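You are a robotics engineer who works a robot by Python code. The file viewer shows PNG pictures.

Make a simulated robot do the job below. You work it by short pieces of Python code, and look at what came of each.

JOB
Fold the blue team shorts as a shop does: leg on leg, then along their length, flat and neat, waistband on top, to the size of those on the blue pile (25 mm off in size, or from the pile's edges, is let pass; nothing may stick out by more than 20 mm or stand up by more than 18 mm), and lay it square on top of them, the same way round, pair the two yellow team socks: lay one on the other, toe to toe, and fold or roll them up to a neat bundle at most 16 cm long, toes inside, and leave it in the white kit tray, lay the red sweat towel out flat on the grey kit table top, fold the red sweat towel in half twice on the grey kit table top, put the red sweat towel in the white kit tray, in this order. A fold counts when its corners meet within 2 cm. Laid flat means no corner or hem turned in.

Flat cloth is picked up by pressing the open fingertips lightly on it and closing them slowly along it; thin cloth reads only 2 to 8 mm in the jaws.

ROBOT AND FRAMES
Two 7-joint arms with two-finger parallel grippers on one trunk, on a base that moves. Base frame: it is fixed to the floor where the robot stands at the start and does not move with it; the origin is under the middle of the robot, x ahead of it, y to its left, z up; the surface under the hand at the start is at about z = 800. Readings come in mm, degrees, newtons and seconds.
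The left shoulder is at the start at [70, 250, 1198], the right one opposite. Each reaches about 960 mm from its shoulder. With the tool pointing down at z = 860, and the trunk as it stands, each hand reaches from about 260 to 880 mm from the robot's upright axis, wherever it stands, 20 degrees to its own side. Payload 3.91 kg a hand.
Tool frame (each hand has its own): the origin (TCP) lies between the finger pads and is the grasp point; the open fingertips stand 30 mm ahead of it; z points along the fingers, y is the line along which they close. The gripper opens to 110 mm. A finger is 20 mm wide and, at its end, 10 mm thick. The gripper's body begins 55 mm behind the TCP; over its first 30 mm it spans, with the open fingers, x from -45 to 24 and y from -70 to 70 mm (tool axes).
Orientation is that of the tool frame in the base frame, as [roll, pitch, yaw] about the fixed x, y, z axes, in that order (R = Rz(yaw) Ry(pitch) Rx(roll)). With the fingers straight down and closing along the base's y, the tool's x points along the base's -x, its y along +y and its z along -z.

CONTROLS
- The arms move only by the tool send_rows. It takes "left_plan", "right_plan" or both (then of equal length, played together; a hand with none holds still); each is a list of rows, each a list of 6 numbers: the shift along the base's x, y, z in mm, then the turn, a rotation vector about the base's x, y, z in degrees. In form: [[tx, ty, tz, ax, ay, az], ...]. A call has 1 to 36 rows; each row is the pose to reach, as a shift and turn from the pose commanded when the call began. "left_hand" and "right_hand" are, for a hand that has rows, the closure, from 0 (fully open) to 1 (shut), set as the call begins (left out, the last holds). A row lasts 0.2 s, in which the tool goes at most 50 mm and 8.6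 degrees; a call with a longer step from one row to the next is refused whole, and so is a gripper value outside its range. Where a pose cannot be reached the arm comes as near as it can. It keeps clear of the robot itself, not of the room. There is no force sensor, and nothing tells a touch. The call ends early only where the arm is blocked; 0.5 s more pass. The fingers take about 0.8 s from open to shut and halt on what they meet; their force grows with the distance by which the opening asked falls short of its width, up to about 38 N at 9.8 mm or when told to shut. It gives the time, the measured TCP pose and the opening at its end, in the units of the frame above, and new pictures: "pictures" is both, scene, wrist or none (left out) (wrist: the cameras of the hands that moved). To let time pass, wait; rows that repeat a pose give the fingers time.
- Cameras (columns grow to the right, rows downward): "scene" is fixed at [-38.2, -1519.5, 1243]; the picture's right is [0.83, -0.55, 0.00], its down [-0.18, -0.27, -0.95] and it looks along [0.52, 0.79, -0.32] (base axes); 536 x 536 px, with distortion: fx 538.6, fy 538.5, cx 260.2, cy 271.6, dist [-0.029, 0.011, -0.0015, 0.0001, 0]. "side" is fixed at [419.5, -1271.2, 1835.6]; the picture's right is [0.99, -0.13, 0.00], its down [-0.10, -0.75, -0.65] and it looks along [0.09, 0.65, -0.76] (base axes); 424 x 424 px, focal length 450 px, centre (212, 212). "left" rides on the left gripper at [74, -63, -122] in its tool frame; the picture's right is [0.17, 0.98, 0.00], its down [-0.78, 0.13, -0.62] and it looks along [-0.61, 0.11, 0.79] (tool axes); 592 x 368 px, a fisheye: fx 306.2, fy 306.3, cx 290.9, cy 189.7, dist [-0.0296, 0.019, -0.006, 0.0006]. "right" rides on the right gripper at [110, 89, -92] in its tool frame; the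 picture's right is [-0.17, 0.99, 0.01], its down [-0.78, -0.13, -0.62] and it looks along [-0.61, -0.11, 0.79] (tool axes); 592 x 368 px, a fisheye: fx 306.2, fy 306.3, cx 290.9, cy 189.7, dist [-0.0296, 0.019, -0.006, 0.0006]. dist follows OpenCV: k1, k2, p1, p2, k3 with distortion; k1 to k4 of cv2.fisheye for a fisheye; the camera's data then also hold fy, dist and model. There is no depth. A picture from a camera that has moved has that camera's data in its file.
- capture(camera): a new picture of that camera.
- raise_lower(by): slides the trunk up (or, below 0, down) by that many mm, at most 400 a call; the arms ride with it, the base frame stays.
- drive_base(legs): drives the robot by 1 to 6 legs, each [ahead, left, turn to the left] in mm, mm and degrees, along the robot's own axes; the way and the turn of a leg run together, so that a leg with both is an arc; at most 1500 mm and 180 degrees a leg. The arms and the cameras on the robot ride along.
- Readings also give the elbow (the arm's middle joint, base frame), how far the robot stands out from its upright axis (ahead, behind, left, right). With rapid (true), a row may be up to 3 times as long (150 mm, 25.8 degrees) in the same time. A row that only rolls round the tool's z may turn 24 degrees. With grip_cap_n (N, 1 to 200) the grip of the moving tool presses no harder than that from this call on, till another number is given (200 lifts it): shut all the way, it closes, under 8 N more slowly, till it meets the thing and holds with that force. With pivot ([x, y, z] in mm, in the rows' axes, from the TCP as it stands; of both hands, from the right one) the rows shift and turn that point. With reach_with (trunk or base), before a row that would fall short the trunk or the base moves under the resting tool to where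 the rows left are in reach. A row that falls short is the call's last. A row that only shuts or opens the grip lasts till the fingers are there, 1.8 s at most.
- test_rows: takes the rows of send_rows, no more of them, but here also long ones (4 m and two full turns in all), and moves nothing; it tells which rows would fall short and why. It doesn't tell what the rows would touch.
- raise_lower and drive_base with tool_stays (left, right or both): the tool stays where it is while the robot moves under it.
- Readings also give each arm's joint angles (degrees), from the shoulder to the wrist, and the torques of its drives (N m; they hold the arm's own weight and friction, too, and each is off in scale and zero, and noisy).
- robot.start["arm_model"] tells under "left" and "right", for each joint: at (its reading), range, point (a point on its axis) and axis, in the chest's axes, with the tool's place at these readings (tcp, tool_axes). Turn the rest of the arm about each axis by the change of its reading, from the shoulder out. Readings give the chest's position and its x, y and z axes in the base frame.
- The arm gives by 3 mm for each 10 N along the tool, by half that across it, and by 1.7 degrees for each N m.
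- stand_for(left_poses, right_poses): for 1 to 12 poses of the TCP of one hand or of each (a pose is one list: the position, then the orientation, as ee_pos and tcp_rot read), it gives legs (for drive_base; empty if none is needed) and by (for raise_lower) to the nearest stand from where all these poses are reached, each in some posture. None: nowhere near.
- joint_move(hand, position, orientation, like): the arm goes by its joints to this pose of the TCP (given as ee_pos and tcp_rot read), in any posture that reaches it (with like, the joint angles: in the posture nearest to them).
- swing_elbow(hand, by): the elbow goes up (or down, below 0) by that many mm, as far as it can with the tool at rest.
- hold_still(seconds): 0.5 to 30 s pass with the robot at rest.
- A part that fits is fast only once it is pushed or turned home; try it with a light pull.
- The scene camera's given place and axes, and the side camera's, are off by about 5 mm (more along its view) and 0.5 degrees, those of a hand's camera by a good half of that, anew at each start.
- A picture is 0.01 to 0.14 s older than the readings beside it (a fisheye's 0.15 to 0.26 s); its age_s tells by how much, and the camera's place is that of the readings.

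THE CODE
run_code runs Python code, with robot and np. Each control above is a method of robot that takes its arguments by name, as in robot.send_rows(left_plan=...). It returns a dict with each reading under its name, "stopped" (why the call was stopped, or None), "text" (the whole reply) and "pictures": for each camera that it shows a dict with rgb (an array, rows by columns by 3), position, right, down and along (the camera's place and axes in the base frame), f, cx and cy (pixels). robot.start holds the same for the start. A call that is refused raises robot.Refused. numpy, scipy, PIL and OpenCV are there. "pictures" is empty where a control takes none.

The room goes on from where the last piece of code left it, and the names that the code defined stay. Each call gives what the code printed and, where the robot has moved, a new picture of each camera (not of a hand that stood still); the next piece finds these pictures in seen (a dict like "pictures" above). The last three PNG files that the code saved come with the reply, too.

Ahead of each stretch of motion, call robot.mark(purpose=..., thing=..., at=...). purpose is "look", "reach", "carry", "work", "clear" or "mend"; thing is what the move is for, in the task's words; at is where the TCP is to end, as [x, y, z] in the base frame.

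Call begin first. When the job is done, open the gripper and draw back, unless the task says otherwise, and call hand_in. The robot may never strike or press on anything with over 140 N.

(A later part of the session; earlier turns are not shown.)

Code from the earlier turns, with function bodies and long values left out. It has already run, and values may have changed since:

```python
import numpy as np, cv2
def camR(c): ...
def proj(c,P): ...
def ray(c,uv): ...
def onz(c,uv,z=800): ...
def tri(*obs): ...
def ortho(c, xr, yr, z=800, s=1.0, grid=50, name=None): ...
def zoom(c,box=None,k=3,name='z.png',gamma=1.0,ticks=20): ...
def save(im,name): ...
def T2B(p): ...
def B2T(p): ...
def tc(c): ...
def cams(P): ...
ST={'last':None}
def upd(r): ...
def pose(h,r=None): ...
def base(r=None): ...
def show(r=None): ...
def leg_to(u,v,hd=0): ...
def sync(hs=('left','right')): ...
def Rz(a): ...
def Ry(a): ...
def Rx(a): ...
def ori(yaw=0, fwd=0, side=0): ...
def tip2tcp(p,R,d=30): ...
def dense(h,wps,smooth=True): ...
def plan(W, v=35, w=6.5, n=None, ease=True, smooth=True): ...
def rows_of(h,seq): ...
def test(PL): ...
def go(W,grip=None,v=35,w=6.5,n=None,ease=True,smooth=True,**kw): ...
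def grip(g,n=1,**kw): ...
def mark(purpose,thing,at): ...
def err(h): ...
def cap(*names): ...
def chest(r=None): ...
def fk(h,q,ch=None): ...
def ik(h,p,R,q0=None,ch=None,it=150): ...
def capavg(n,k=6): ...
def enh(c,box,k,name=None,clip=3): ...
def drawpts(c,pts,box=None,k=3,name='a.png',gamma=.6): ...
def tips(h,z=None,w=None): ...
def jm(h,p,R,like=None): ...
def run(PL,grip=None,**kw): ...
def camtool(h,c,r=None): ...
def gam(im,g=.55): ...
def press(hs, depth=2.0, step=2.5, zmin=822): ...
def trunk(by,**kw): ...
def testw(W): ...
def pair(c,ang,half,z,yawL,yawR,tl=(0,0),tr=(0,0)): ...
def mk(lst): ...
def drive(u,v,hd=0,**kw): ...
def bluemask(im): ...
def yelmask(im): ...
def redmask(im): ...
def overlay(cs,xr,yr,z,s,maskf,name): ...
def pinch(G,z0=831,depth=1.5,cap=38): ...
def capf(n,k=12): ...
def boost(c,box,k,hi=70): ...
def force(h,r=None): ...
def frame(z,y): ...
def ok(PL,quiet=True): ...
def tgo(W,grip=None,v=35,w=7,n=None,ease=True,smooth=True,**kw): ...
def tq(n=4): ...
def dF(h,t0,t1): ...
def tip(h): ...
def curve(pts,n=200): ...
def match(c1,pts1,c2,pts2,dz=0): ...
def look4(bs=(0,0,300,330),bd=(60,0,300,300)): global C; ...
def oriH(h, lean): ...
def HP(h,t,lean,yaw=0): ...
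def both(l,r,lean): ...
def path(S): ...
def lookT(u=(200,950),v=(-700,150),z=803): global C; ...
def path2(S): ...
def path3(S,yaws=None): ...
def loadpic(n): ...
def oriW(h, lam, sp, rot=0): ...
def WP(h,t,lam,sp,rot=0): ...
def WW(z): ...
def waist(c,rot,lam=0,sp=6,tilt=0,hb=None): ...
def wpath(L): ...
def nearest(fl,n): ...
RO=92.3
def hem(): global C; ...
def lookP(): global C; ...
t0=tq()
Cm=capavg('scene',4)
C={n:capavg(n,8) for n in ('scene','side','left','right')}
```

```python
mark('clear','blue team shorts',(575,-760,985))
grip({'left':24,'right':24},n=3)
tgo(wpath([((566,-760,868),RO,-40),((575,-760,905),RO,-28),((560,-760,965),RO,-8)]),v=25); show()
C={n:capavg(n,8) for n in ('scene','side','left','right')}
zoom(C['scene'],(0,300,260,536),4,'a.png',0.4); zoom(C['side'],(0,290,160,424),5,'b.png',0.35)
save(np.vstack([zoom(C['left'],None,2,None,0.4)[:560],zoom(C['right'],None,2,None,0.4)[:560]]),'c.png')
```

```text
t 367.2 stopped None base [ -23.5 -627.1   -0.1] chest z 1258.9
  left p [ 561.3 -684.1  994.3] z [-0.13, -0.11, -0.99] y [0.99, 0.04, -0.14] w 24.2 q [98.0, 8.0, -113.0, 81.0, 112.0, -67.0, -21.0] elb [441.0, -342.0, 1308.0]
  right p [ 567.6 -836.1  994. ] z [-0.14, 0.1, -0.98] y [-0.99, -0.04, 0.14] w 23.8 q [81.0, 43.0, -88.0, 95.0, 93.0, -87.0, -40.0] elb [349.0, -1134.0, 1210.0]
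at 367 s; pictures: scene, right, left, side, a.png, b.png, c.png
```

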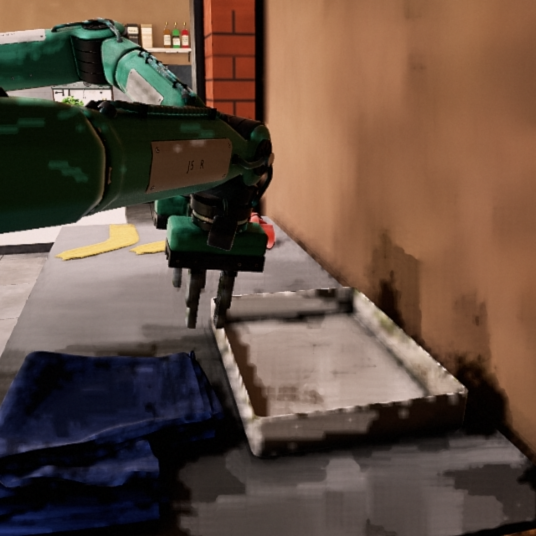

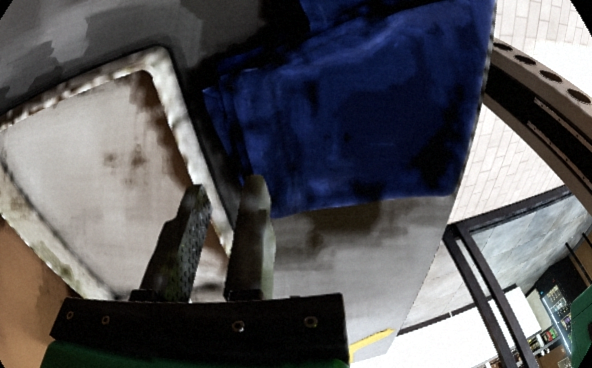

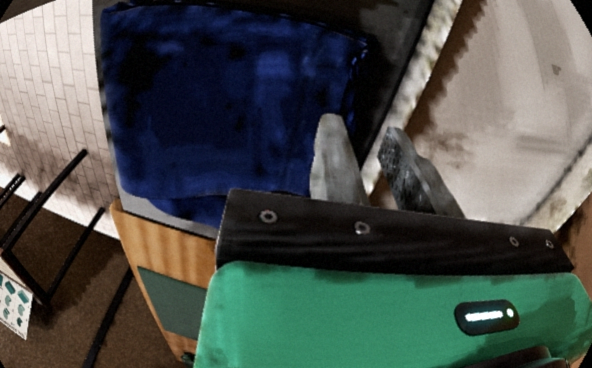

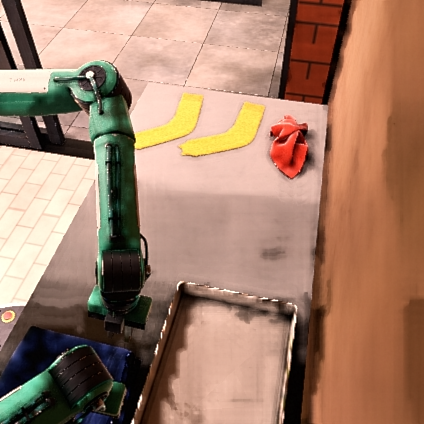

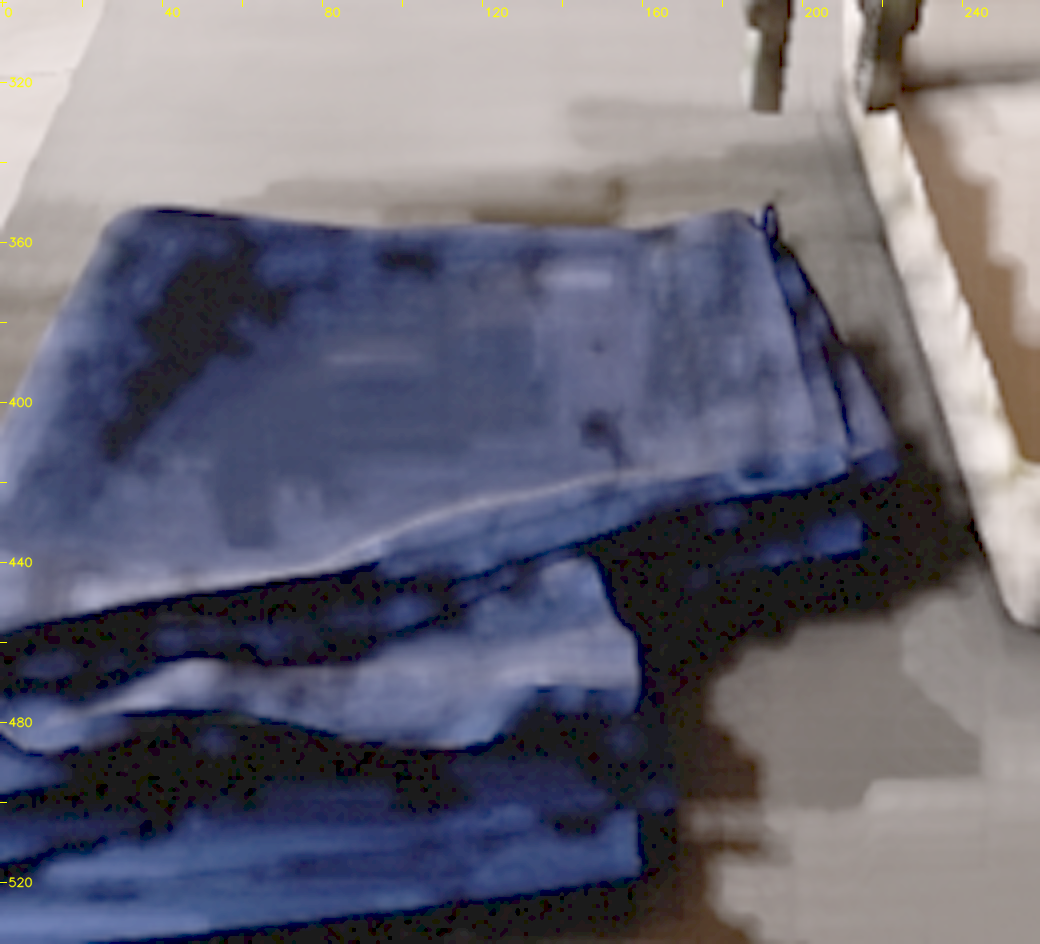

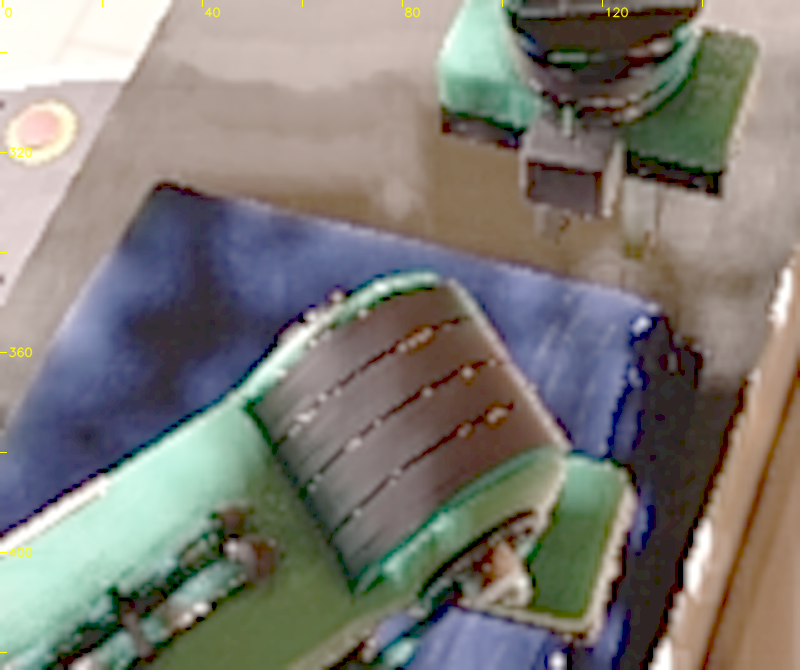

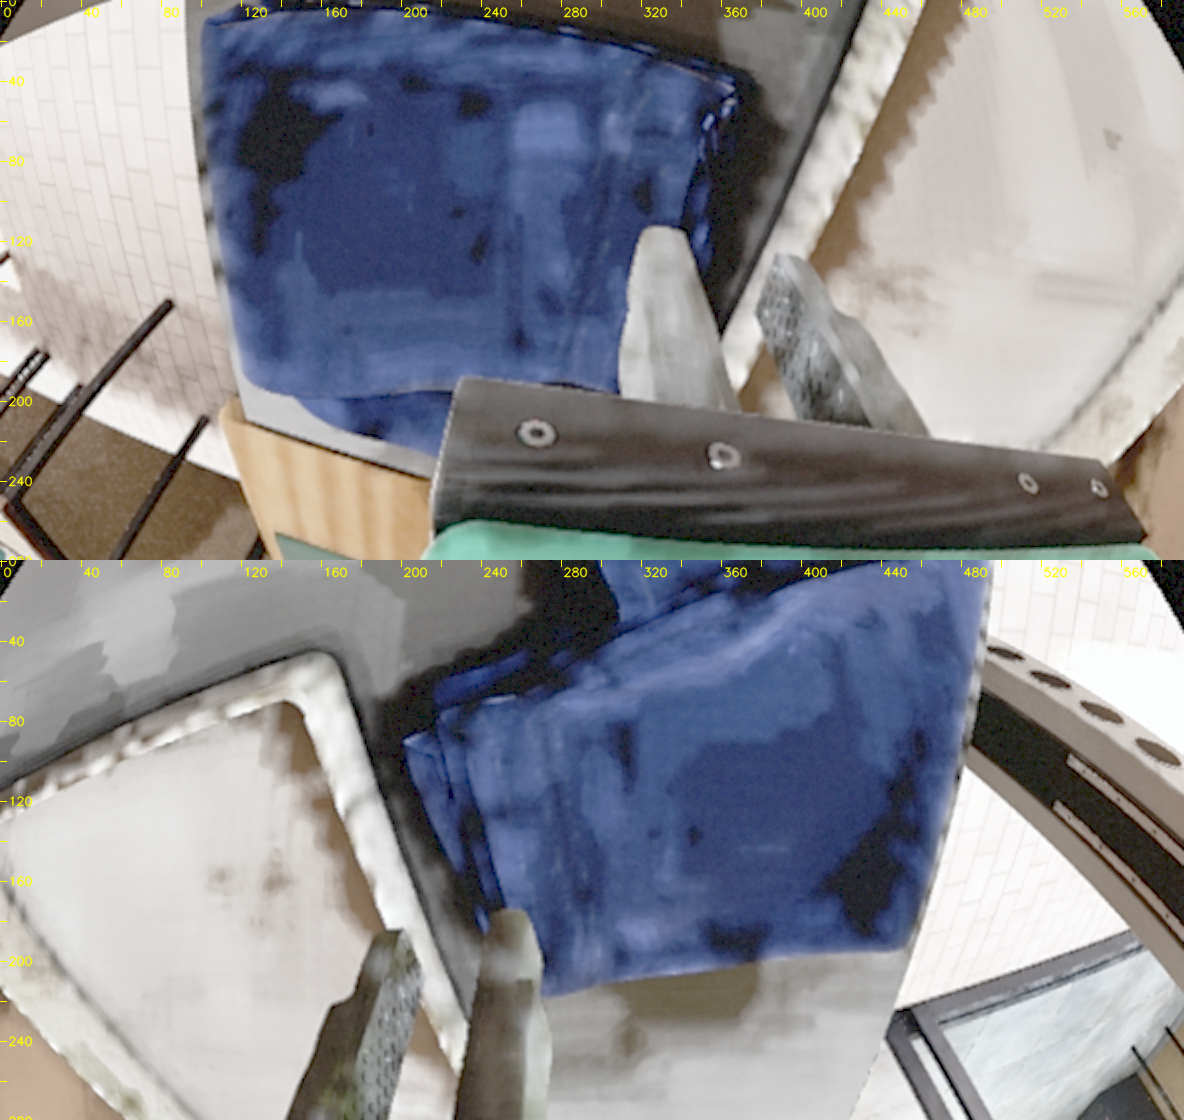

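```python
Sx,Dx,Lx,Rx_=C['scene'],C['side'],C['left'],C['right']
print('near-left',tri((Lx,(106,20)),(Rx_,(448,193))),tri((Dx,(32,326.5)),(Rx_,(448,193))))
print('waist right B',tri((Sx,(211,417)),(Rx_,(216,76))),'A',tri((Sx,(224,414)),(Rx_,(201,87))))
print('waist left',tri((Sx,(192,351)),(Lx,(366,45))),tri((Dx,(131,352)),(Lx,(366,45))))
# left silhouette heights
for uv in [(36,351.5),(60,354),(100,357),(150,357),(183,352)]:
    print(uv,[onz(Sx,np.array(uv,float),z).round(0).tolist() for z in (860,875)])
print(match(Dx,[(33,326),(45,330),(60,333.5),(80,337.5),(100,343),(115,347),(128,350)],Sx,[(28,356),(36,351.5),(48,352),(60,354),(100,357),(150,357),(170,355),(183,352),(190,355)]).round(0))
print(match(Lx,[(108,18),(130,9),(160,5),(200,5),(250,14),(300,25),(340,37),(360,45)],Sx,[(28,356),(36,351.5),(48,352),(60,354),(100,357),(150,357),(170,355),(183,352),(190,355)]).round(0))
```

```text
near-left (array([ 325.1, -675.8,  870.1]), [0.6, 0.6]) (array([ 319.9, -670.2,  865.1]), [1.2, 1.2])
waist right B (array([ 564.7, -867.3,  859.3]), [2.3, 2.3]) A (array([ 580.9, -860. ,  856.2]), [1.0, 1.0])
waist left (array([ 562.4, -662.1,  848.2]), [1.1, 1.1]) (array([ 561.2, -666.4,  840.5]), [4.3, 4.3])
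(36, 351.5) [[[323.0, -634.0, 860.0]], [[330.0, -665.0, 875.0]]]
(60, 354) [[[361.0, -651.0, 860.0]], [[366.0, -682.0, 875.0]]]
(100, 357) [[[421.0, -674.0, 860.0]], [[424.0, -704.0, 875.0]]]
(150, 357) [[[495.0, -691.0, 860.0]], [[495.0, -720.0, 875.0]]]
(183, 352) [[[545.0, -686.0, 860.0]], [[543.0, -715.0, 875.0]]]
[[ 326. -673.  876.    0.]
 [ 357. -676.  874.    0.]
 [ 390. -673.  866.    0.]
 [ 435. -667.  855.    0.]
 [ 483. -667.  849.    0.]
 [ 520. -669.  849.    0.]
 [ 551. -669.  848.    0.]]
[[ 334. -672.  878.    0.]
 [ 353. -664.  869.    0.]
 [ 381. -660.  861.    0.]
 [ 417. -659.  853.    0.]
 [ 462. -661.  848.    0.]
 [ 505. -662.  845.    0.]
 [ 541. -663.  847.    0.]
 [ 559. -665.  843.    1.]]
at 367 s; pictures: none, as the robot has not moved
```

```python
def PT(h,t,sp=0,lam=0):
    R=Rz(RO)@oriW(h,lam,sp); return (tip2tcp(np.array(t,float),R),R)
def pressdown(P,z0,depth=3.0,zmin=826,step=4,sp=0):
    # P:{hand:(u,v)}; from z0 down until the hand gives by depth
    hs=list(P); e0={h:err(h)[2] for h in hs}; z={h:z0 for h in hs}
    for k in range(10):
        todo={}
        for h in hs:
            g=err(h)[2]-e0[h]
            if g<depth-.4 and z[h]>zmin:
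                z[h]-= step if g<.8 else min(step,depth-g+.8); todo[h]=[PT(h,(*P[h],z[h]),sp)]
        if not todo: break
        run(todo)
    print({h:(round(tip(h)[2],1),round(err(h)[2]-e0[h],1)) for h in hs})
P={'left':(320,-697),'right':(324,-835)}
mark('work','blue team shorts (press the fold)',(322,-766,868))
tgo({h:[PT(h,(P[h][0]+50,P[h][1],925)),PT(h,(*P[h],885)),PT(h,(*P[h],850))] for h in P},grip={'left':0,'right':0},v=30)
pressdown(P,850,depth=3.5)
lookP()
```

```text
{'left': (np.float64(835.5), np.float64(3.5)), 'right': (np.float64(836.4), np.float64(3.3))}
at 372 s; pictures: scene, right, left, side, a.png, b.png, c.png
```

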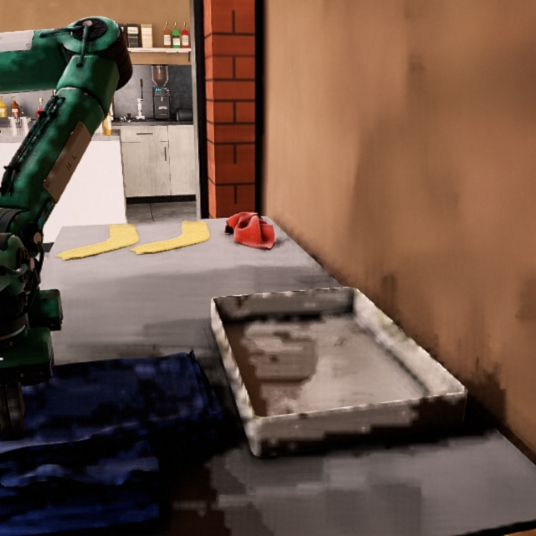

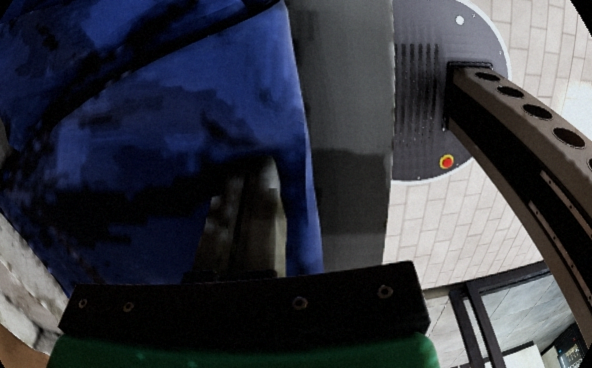

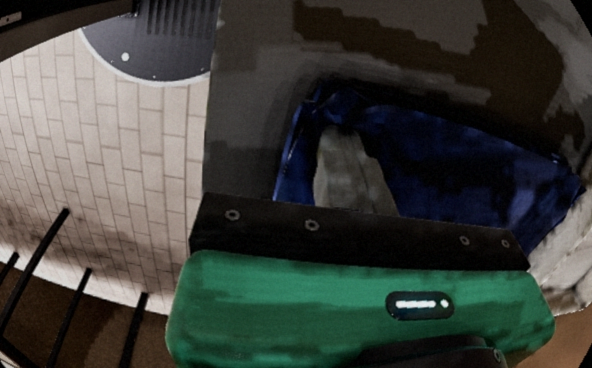

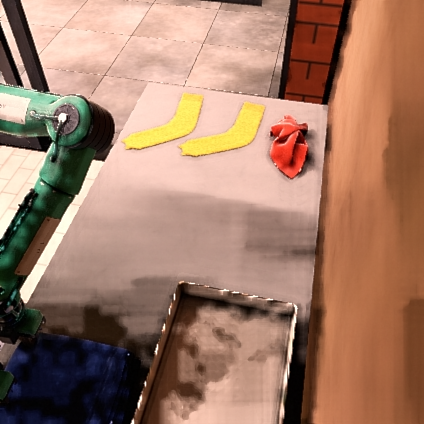

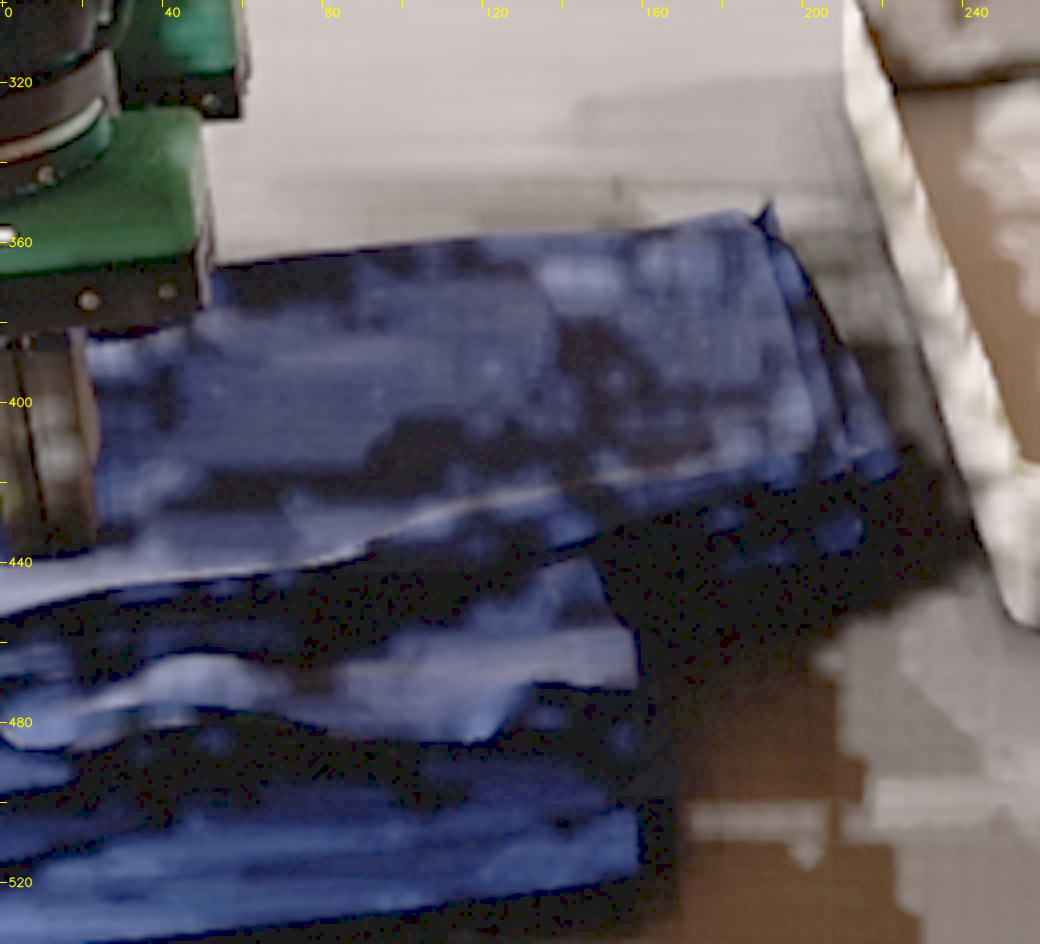

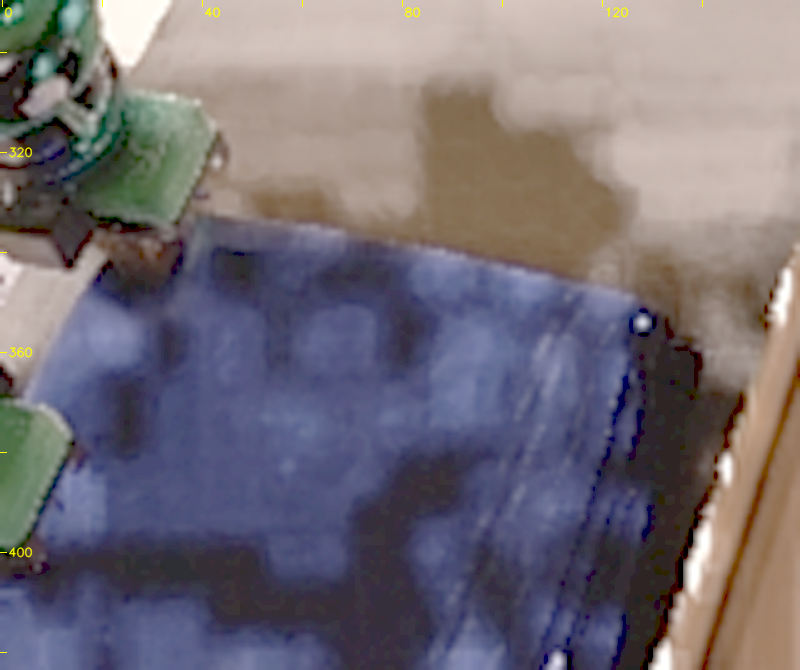

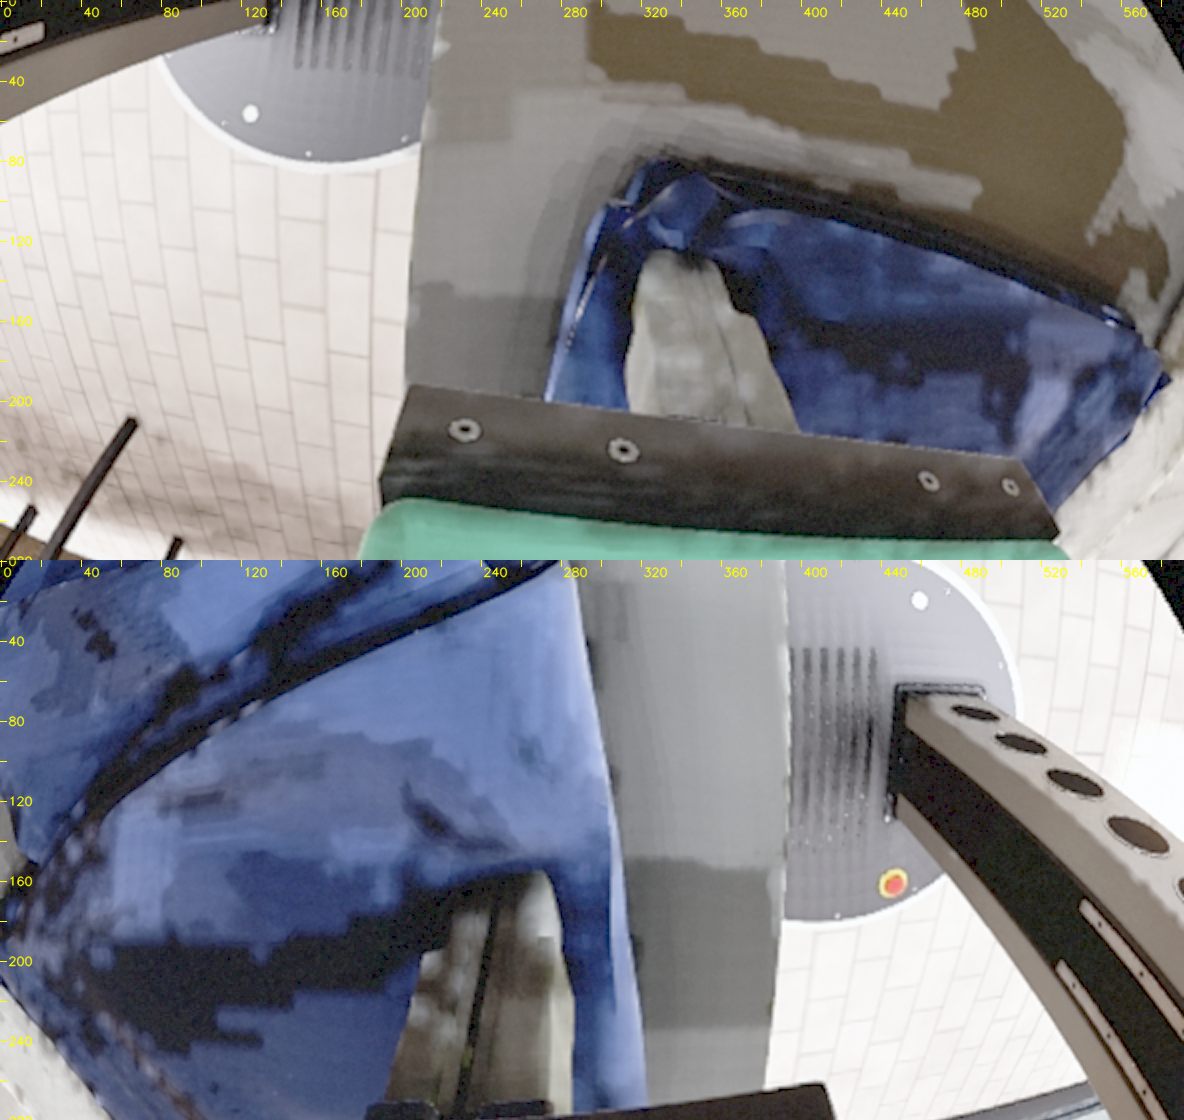

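```python
P0=dict(P); P={'left':(316,-765),'right':(322,-915)}
mark('work','blue team shorts (press the fold)',(319,-840,868))
tgo({h:[PT(h,(*P0[h],880)),PT(h,(*P[h],897))] for h in P},v=30)
lookP()
Sx,Dx,Lx,Rx_=C['scene'],C['side'],C['left'],C['right']
```

```text
at 374 s; pictures: scene, right, left, side, a.png, b.png, c.png
```

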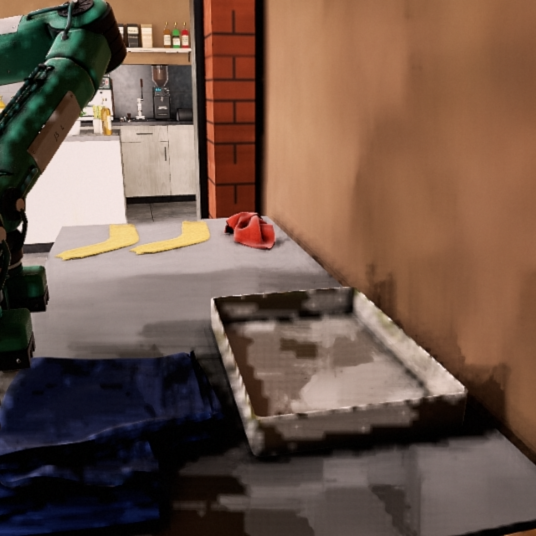

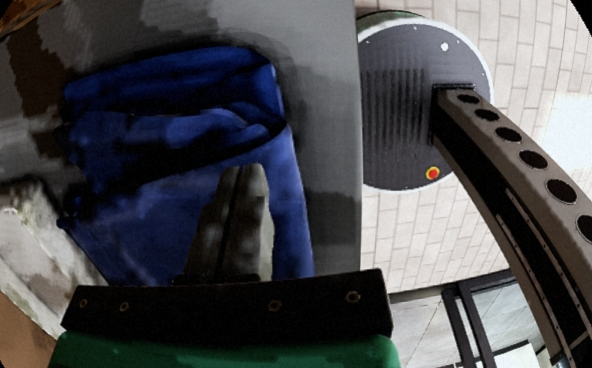

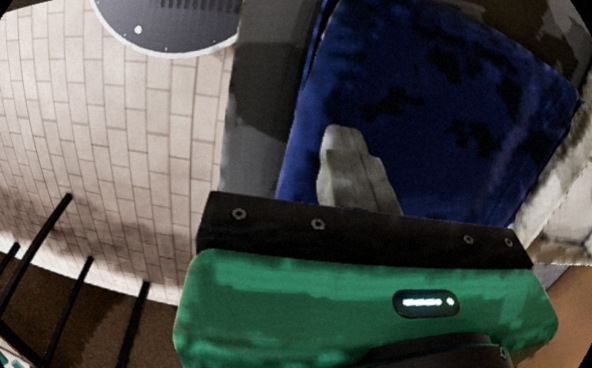

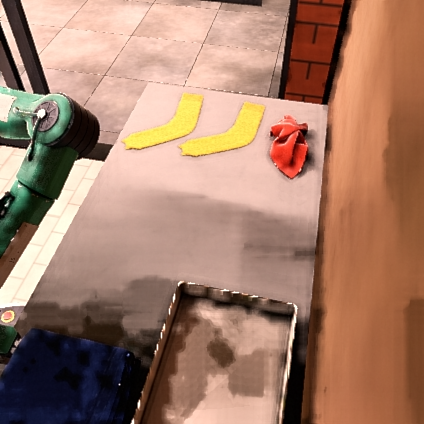

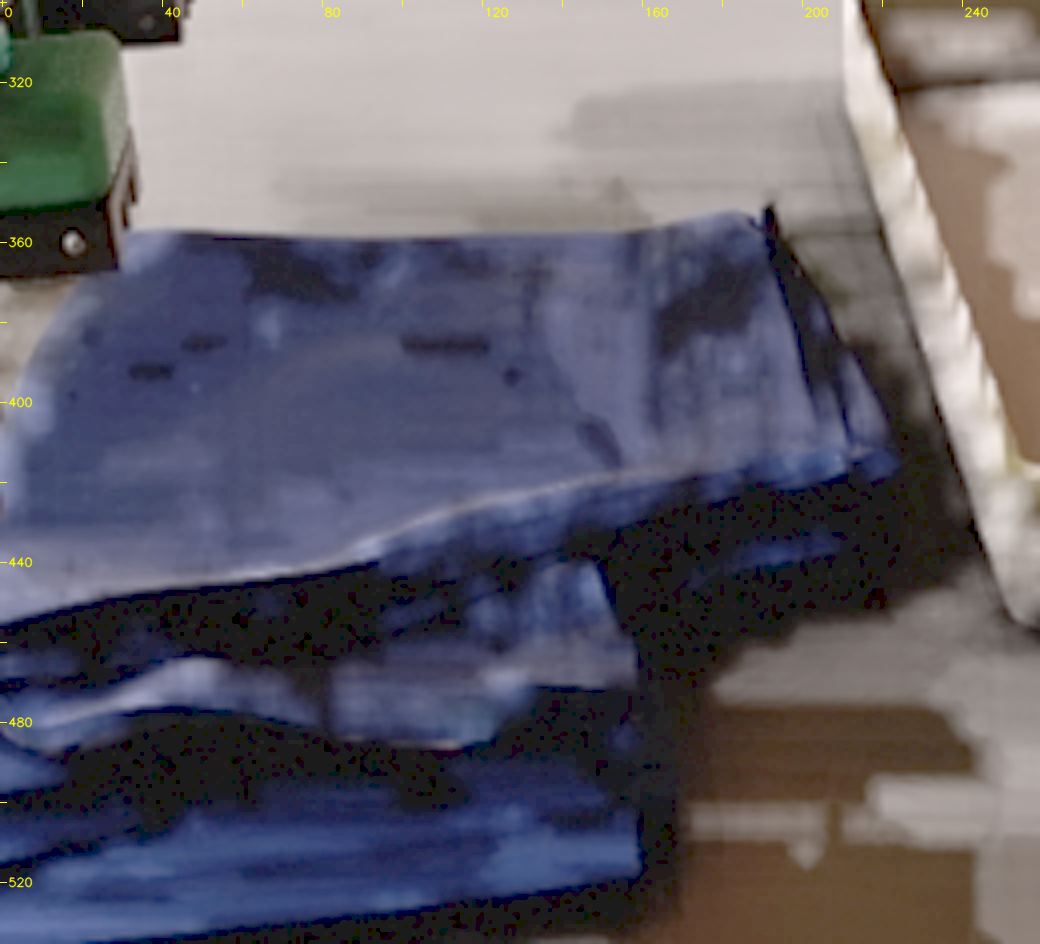

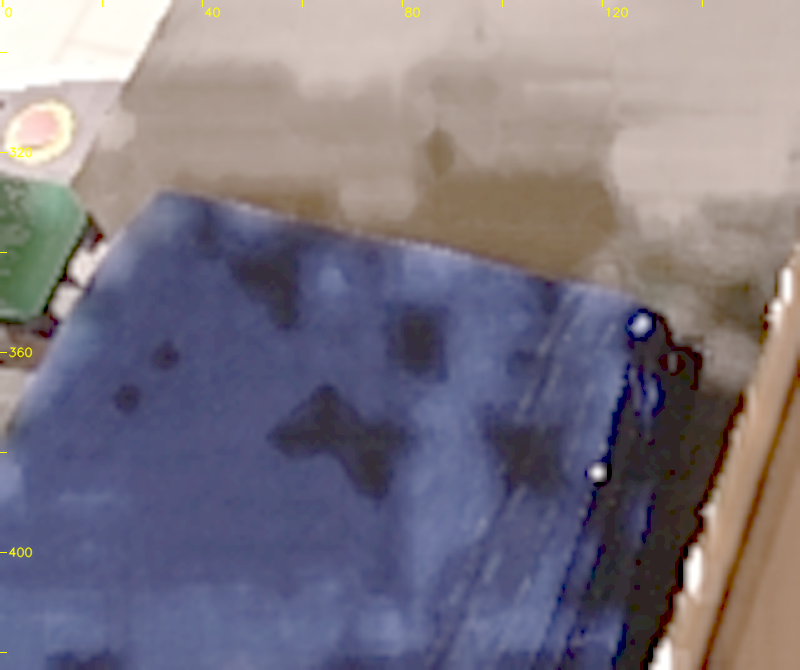

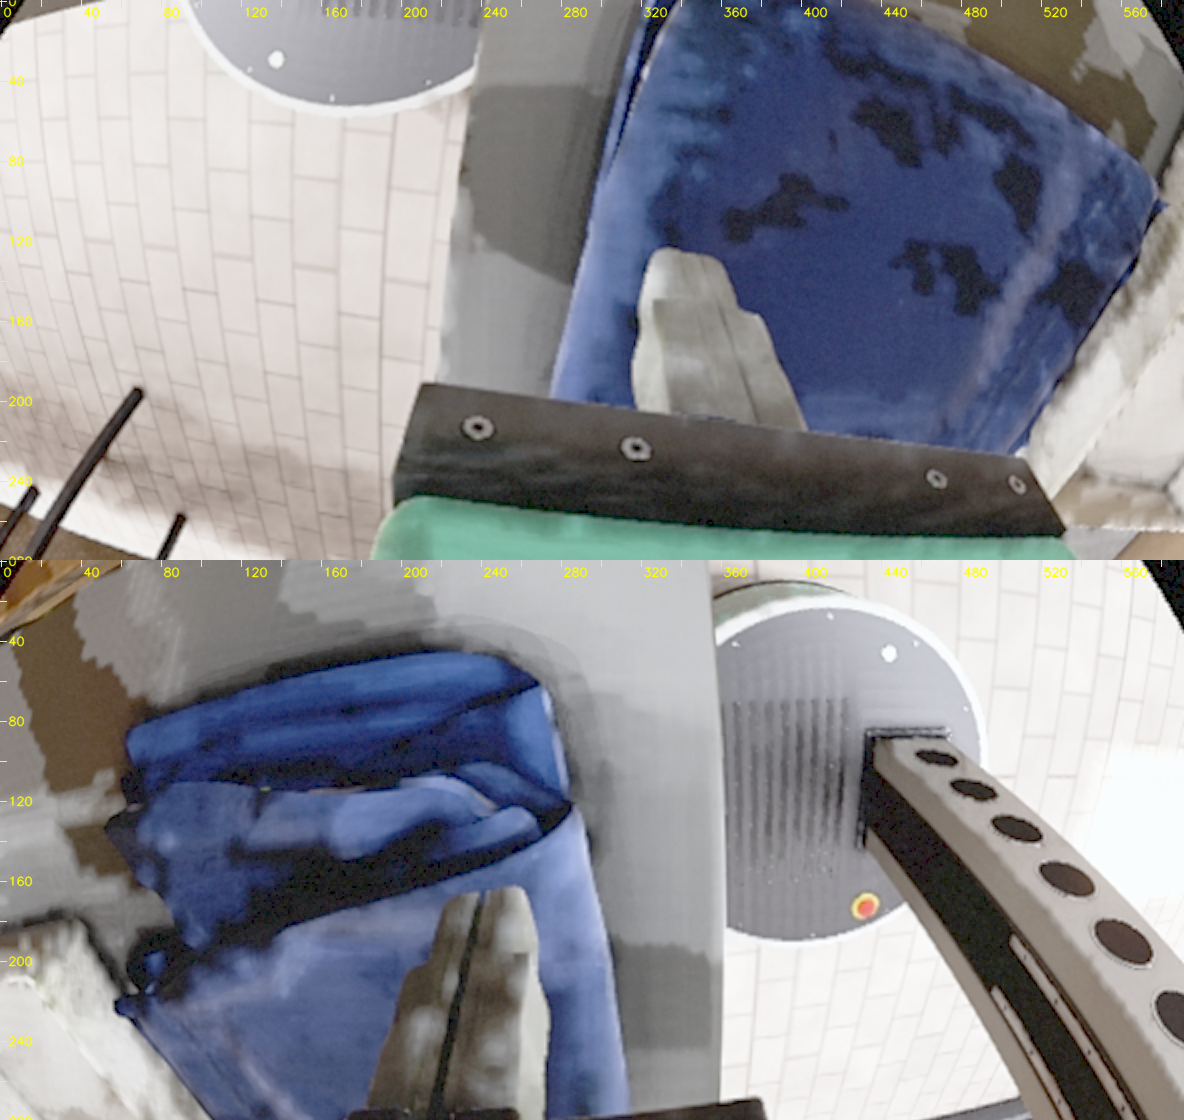

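```python
print(match(Rx_,[(283,128),(270,138),(250,147),(220,157),(180,170),(140,184)],Sx,[(-40,462),(0,455),(30,449),(60,446),(92,440),(120,434),(150,428),(190,422),(211,417)]).round(0))
print('leg A ridge',match(Rx_,[(262,124),(245,128),(225,112),(200,112),(170,116),(130,114),(85,112)],Sx,[(-10,475),(10,488),(35,480),(55,477),(80,482),(100,486),(122,484),(135,472),(158,472)]).round(0))
print(match(Dx,[(33,327.5),(45,330.5),(60,334),(80,337.5)],Sx,[(28,358),(36,357),(60,358),(100,359),(150,357)]).round(0))
zoom(Rx_,(30,30,320,240),4,'a.png',0.35)
```

```text
[[ 297. -943.  891.    6.]
 [ 304. -938.  892.    0.]
 [ 317. -932.  888.    0.]
 [ 336. -928.  887.    0.]
 [ 366. -921.  884.    0.]
 [ 405. -910.  876.    0.]]
leg A ridge [[ 313. -931.  857.   12.]
 [ 322. -935.  867.    2.]
 [ 328. -953.  880.    2.]
 [ 350. -948.  860.    0.]
 [ 368. -952.  868.    0.]
 [ 390. -962.  876.    0.]
 [ 437. -969.  862.    0.]]
[[ 325. -674.  870.    0.]
 [ 353. -674.  866.    0.]
 [ 388. -671.  860.    0.]
 [ 433. -666.  852.    0.]]
at 374 s; pictures: a.png
```

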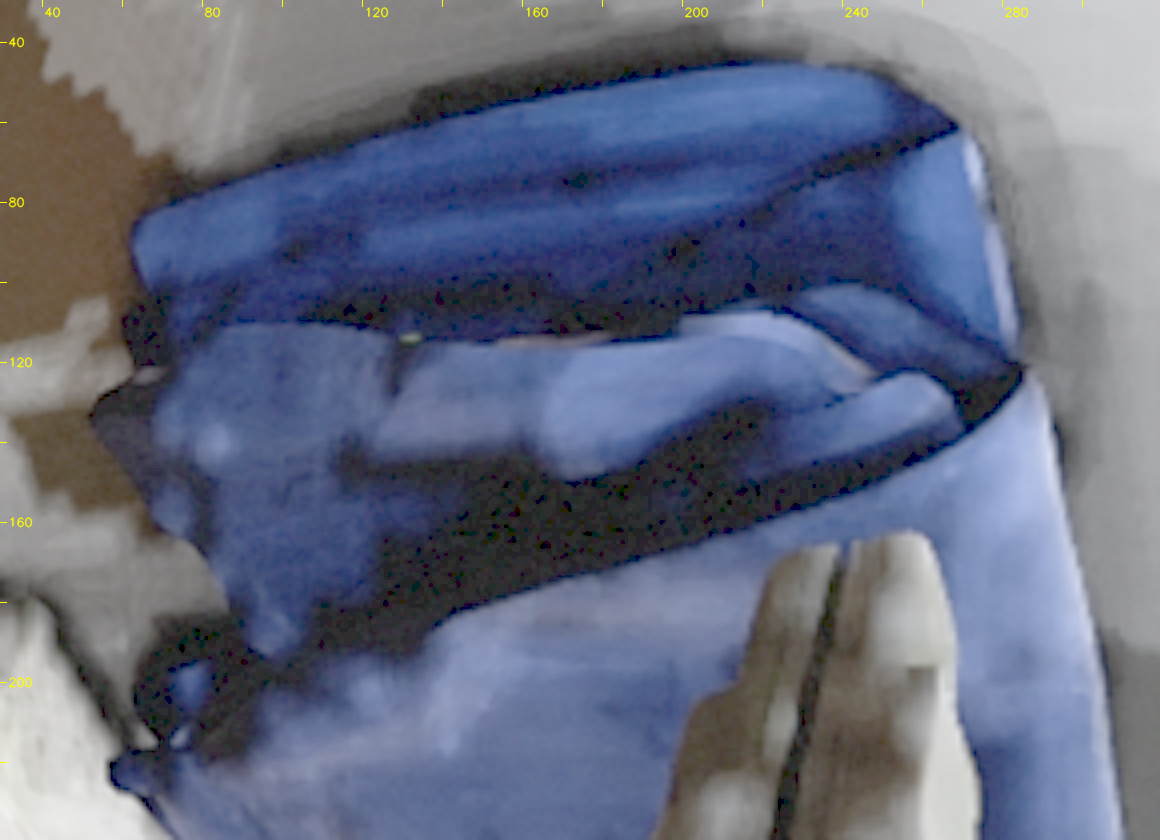

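```python
P={'left':(316,-765),'right':(316,-918)}
tgo({h:[PT(h,(*P[h],843))] for h in P},v=20)
pressdown(P,843,depth=5,zmin=820)
upd(robot.hold_still(seconds=1.5))
Cq={n:capavg(n,6) for n in ('scene','right')}; zoom(Cq['right'],(30,30,360,240),3,'a.png',0.35)
P0=dict(P)
tgo({'left':[PT('left',(*P0['left'],880)),PT('left',(335,-715,905))],'right':[PT('right',(*P0['right'],885)),PT('right',(365,-905,915))]},v=30)
C={n:capavg(n,8) for n in ('scene','side','left','right')}
Sx,Dx,Lx,Rx_=C['scene'],C['side'],C['left'],C['right']
zoom(Sx,(0,300,260,536),4,'b.png',0.4); zoom(Rx_,(60,10,400,240),3,'c.png',0.35)
```

```text
{'left': (np.float64(833.2), np.float64(5.0)), 'right': (np.float64(830.0), np.float64(5.5))}
at 380 s; pictures: scene, right, left, side, a.png, b.png, c.png
```

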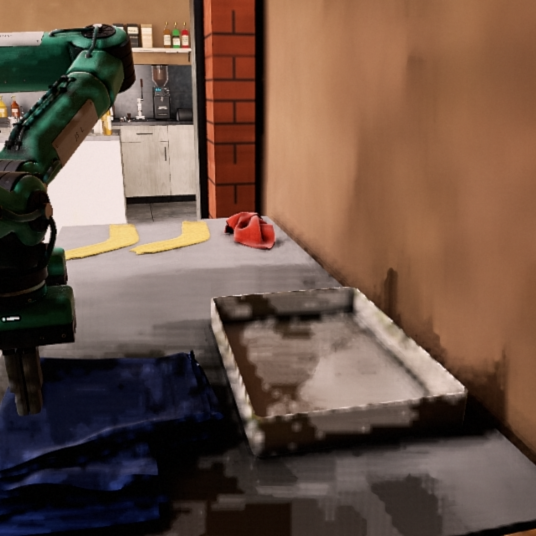

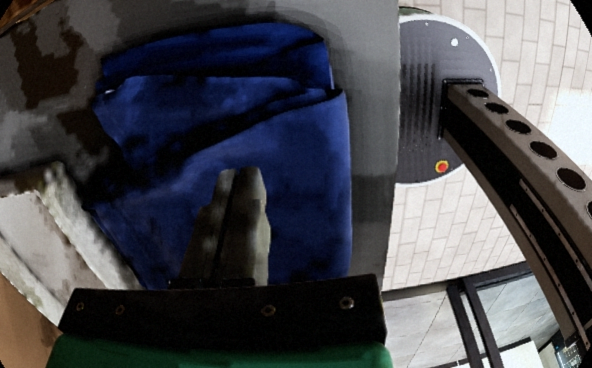

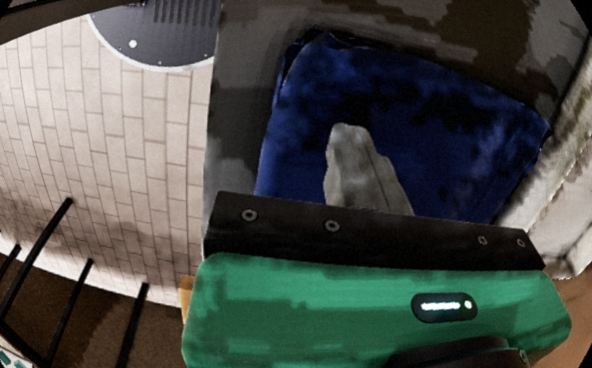

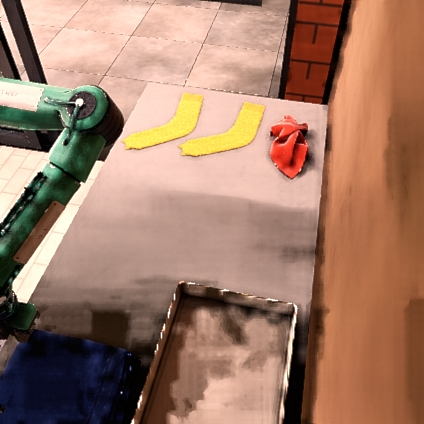

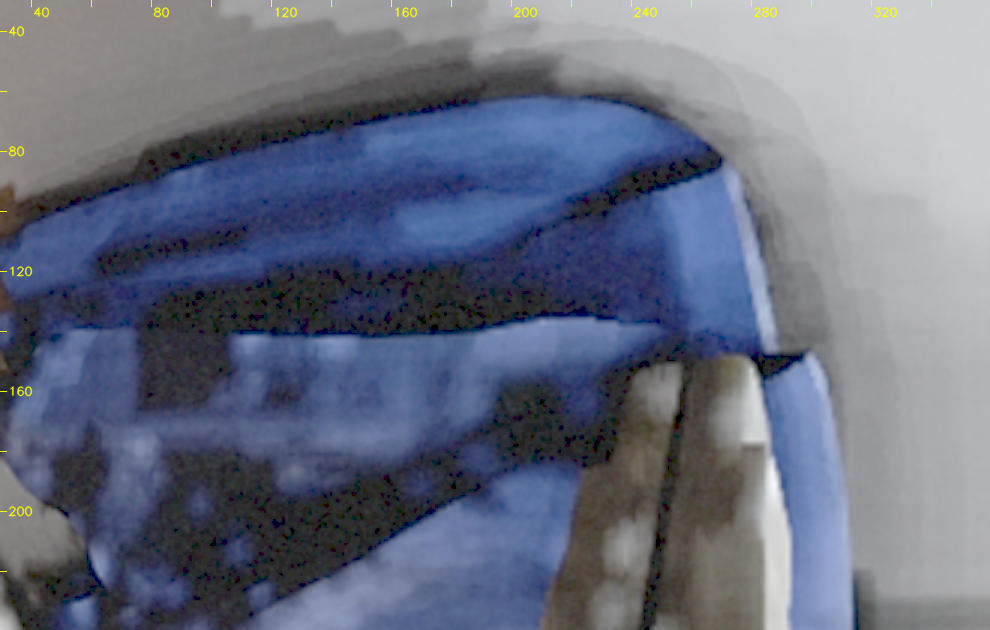

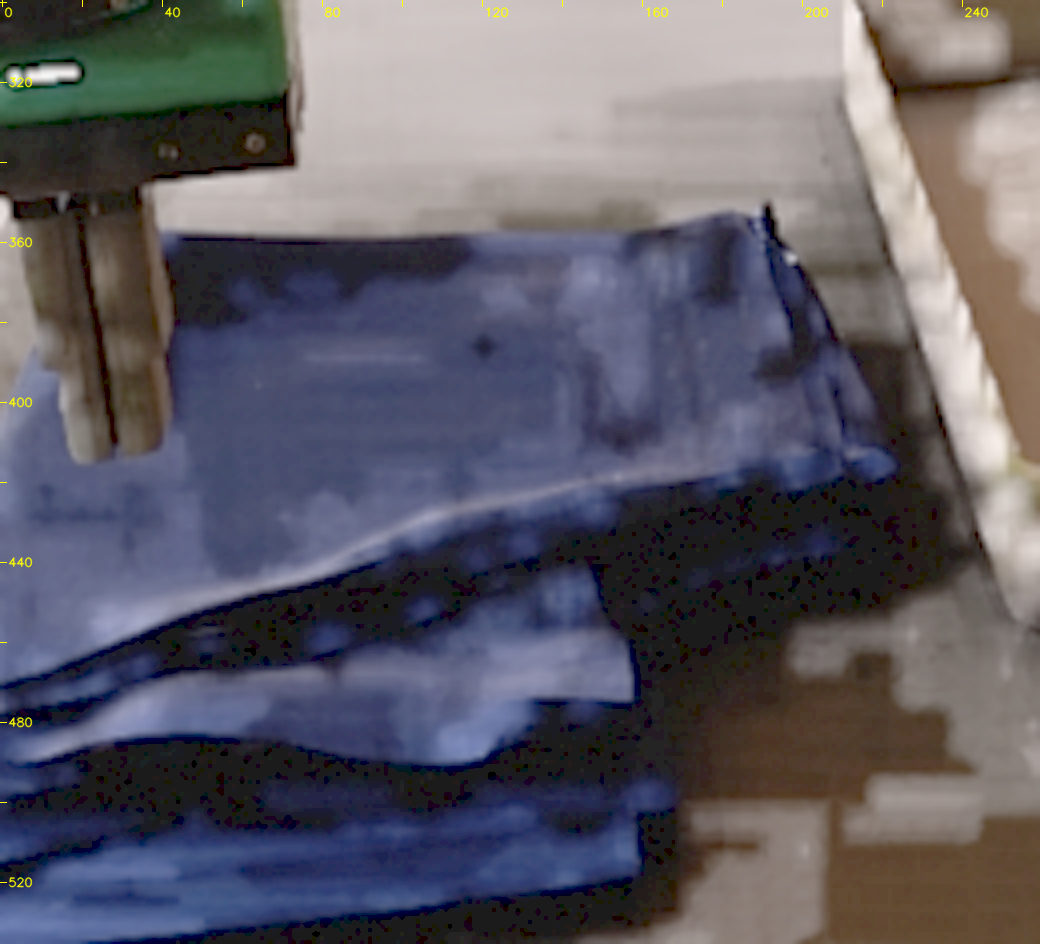

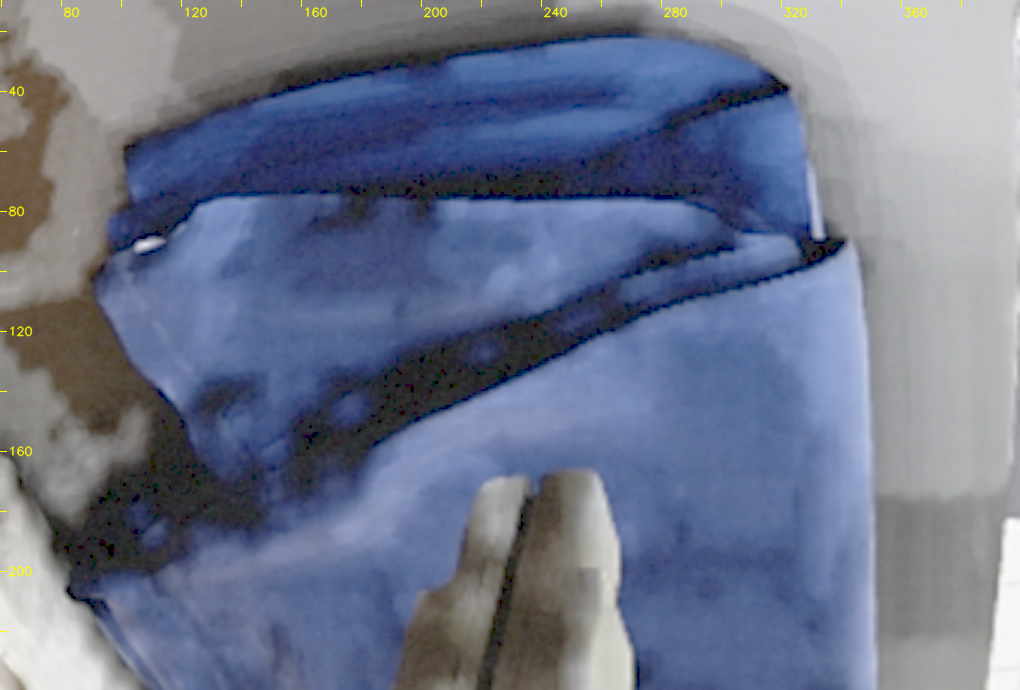

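```python
tp=tip('right')+np.array([0,-10,0]); print(tp,proj(Sx,tp[None]),'seen (28.5,413.5)')
def matchS(c,pts,sc,dz): return match(c,pts,Sx,sc,dz=dz).round(0)
d=onz(Sx,np.array([28.5,413.5]),tp[2]); print(d)
dzs=[dz for dz in np.arange(0,20,.5) if abs(proj(Sx,(tp+[0,0,dz])[None])[0][1]-413.5)<.3]; print(dzs)
DZ=float(np.mean(dzs)) if dzs else 7
print('top edge',matchS(Rx_,[(330,99),(300,107),(270,117),(240,130),(210,143),(183,159)],[(-40,482),(0,471),(20,463),(45,454),(78,445),(95,440),(120,434),(150,428)],DZ))
print('leg A edge',matchS(Rx_,[(303,88),(285,77),(250,76),(200,75),(160,74),(128,76),(120,84),(95,98)],[(-10,492),(10,490),(30,485),(55,484),(80,488),(100,491),(120,490),(130,484),(134,475),(158,475)],DZ))
print('crest',matchS(Rx_,[(240,112),(200,115),(160,112),(130,108)],[(10,485),(35,470),(60,467),(100,464),(140,460),(157,459)],DZ))
```

```text
[ 365. -915.  915.] [[ 29.2 420.6]] seen (28.5,413.5)
[[ 362.1 -900.9  915. ]]
[np.float64(8.5), np.float64(9.0)]
top edge [[ 307. -924.  851.    0.]
 [ 329. -921.  852.    0.]
 [ 350. -918.  857.    0.]
 [ 373. -913.  861.    0.]
 [ 397. -906.  860.    0.]
 [ 424. -894.  858.    0.]]
leg A edge [[ 325. -928.  833.    0.]
 [ 337. -941.  843.    0.]
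 [ 360. -948.  850.    0.]
 [ 393. -956.  853.    0.]
 [ 427. -962.  844.    0.]
 [ 453. -968.  845.    0.]
 [ 462. -964.  847.    0.]
 [ 487. -960.  851.    0.]]
crest [[ 372. -922.  849.    0.]
 [ 402. -925.  850.    0.]
 [ 430. -936.  856.    0.]
 [ 450. -947.  863.    0.]]
at 380 s; pictures: none, as the robot has not moved
```

```python
def pat(P,zfrom,zs,hold=4,hop=885):
    # hop over to P, press to tip heights zs, rest there
    cur={h:tip(h) for h in P}; W={}
    for h in P:
        W[h]=([PT(h,(*cur[h][:2],hop-12))] if cur[h][2]<870 else [PT(h,(*((cur[h][:2]+P[h])/2),max(hop,cur[h][2]-10)))])+[PT(h,(*P[h],hop-3)),PT(h,(*P[h],zs[h]+10))]
    PL=plan(W,28,6.5)
    for h in P: PL[h]+= [PT(h,(*P[h],zs[h]+3))]+[PT(h,(*P[h],zs[h]))]*hold
    assert ok(PL); run(PL); print({h:(round(tip(h)[2],1),round(err(h)[2],1)) for h in P})
mark('work','blue team shorts (pat flat)',(355,-795,862))
pat({'left':(318,-690),'right':(392,-897)},None,{'left':828,'right':827})
pat({'left':(352,-686),'right':(385,-940)},None,{'left':829,'right':820})
P0={h:tip(h) for h in ('left','right')}
tgo({'left':[PT('left',(*P0['left'][:2],880)),PT('left',(400,-715,910))],'right':[PT('right',(*P0['right'][:2],880)),PT('right',(455,-940,905))]},v=30)
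C={n:capavg(n,8) for n in ('scene','side','left','right')}
Sx,Dx,Lx,Rx_=C['scene'],C['side'],C['left'],C['right']
zoom(Sx,(0,300,260,536),4,'a.png',0.4); zoom(Rx_,(100,30,480,270),3,'b.png',0.35); zoom(Lx,(160,0,540,240),3,'c.png',0.35)
```

```text
OFF left [-1.5 -1.1 10.2]
OFF right [-1.2 -0.   9.7]
{'left': (np.float64(828.0), np.float64(10.2)), 'right': (np.float64(827.0), np.float64(9.7))}
OFF left [-1.6 -1.1  8.9]
OFF right [-1.4 -0.2 12.9]
{'left': (np.float64(829.0), np.float64(8.9)), 'right': (np.float64(820.0), np.float64(12.9))}
at 387 s; pictures: scene, right, left, side, a.png, b.png, c.png
```

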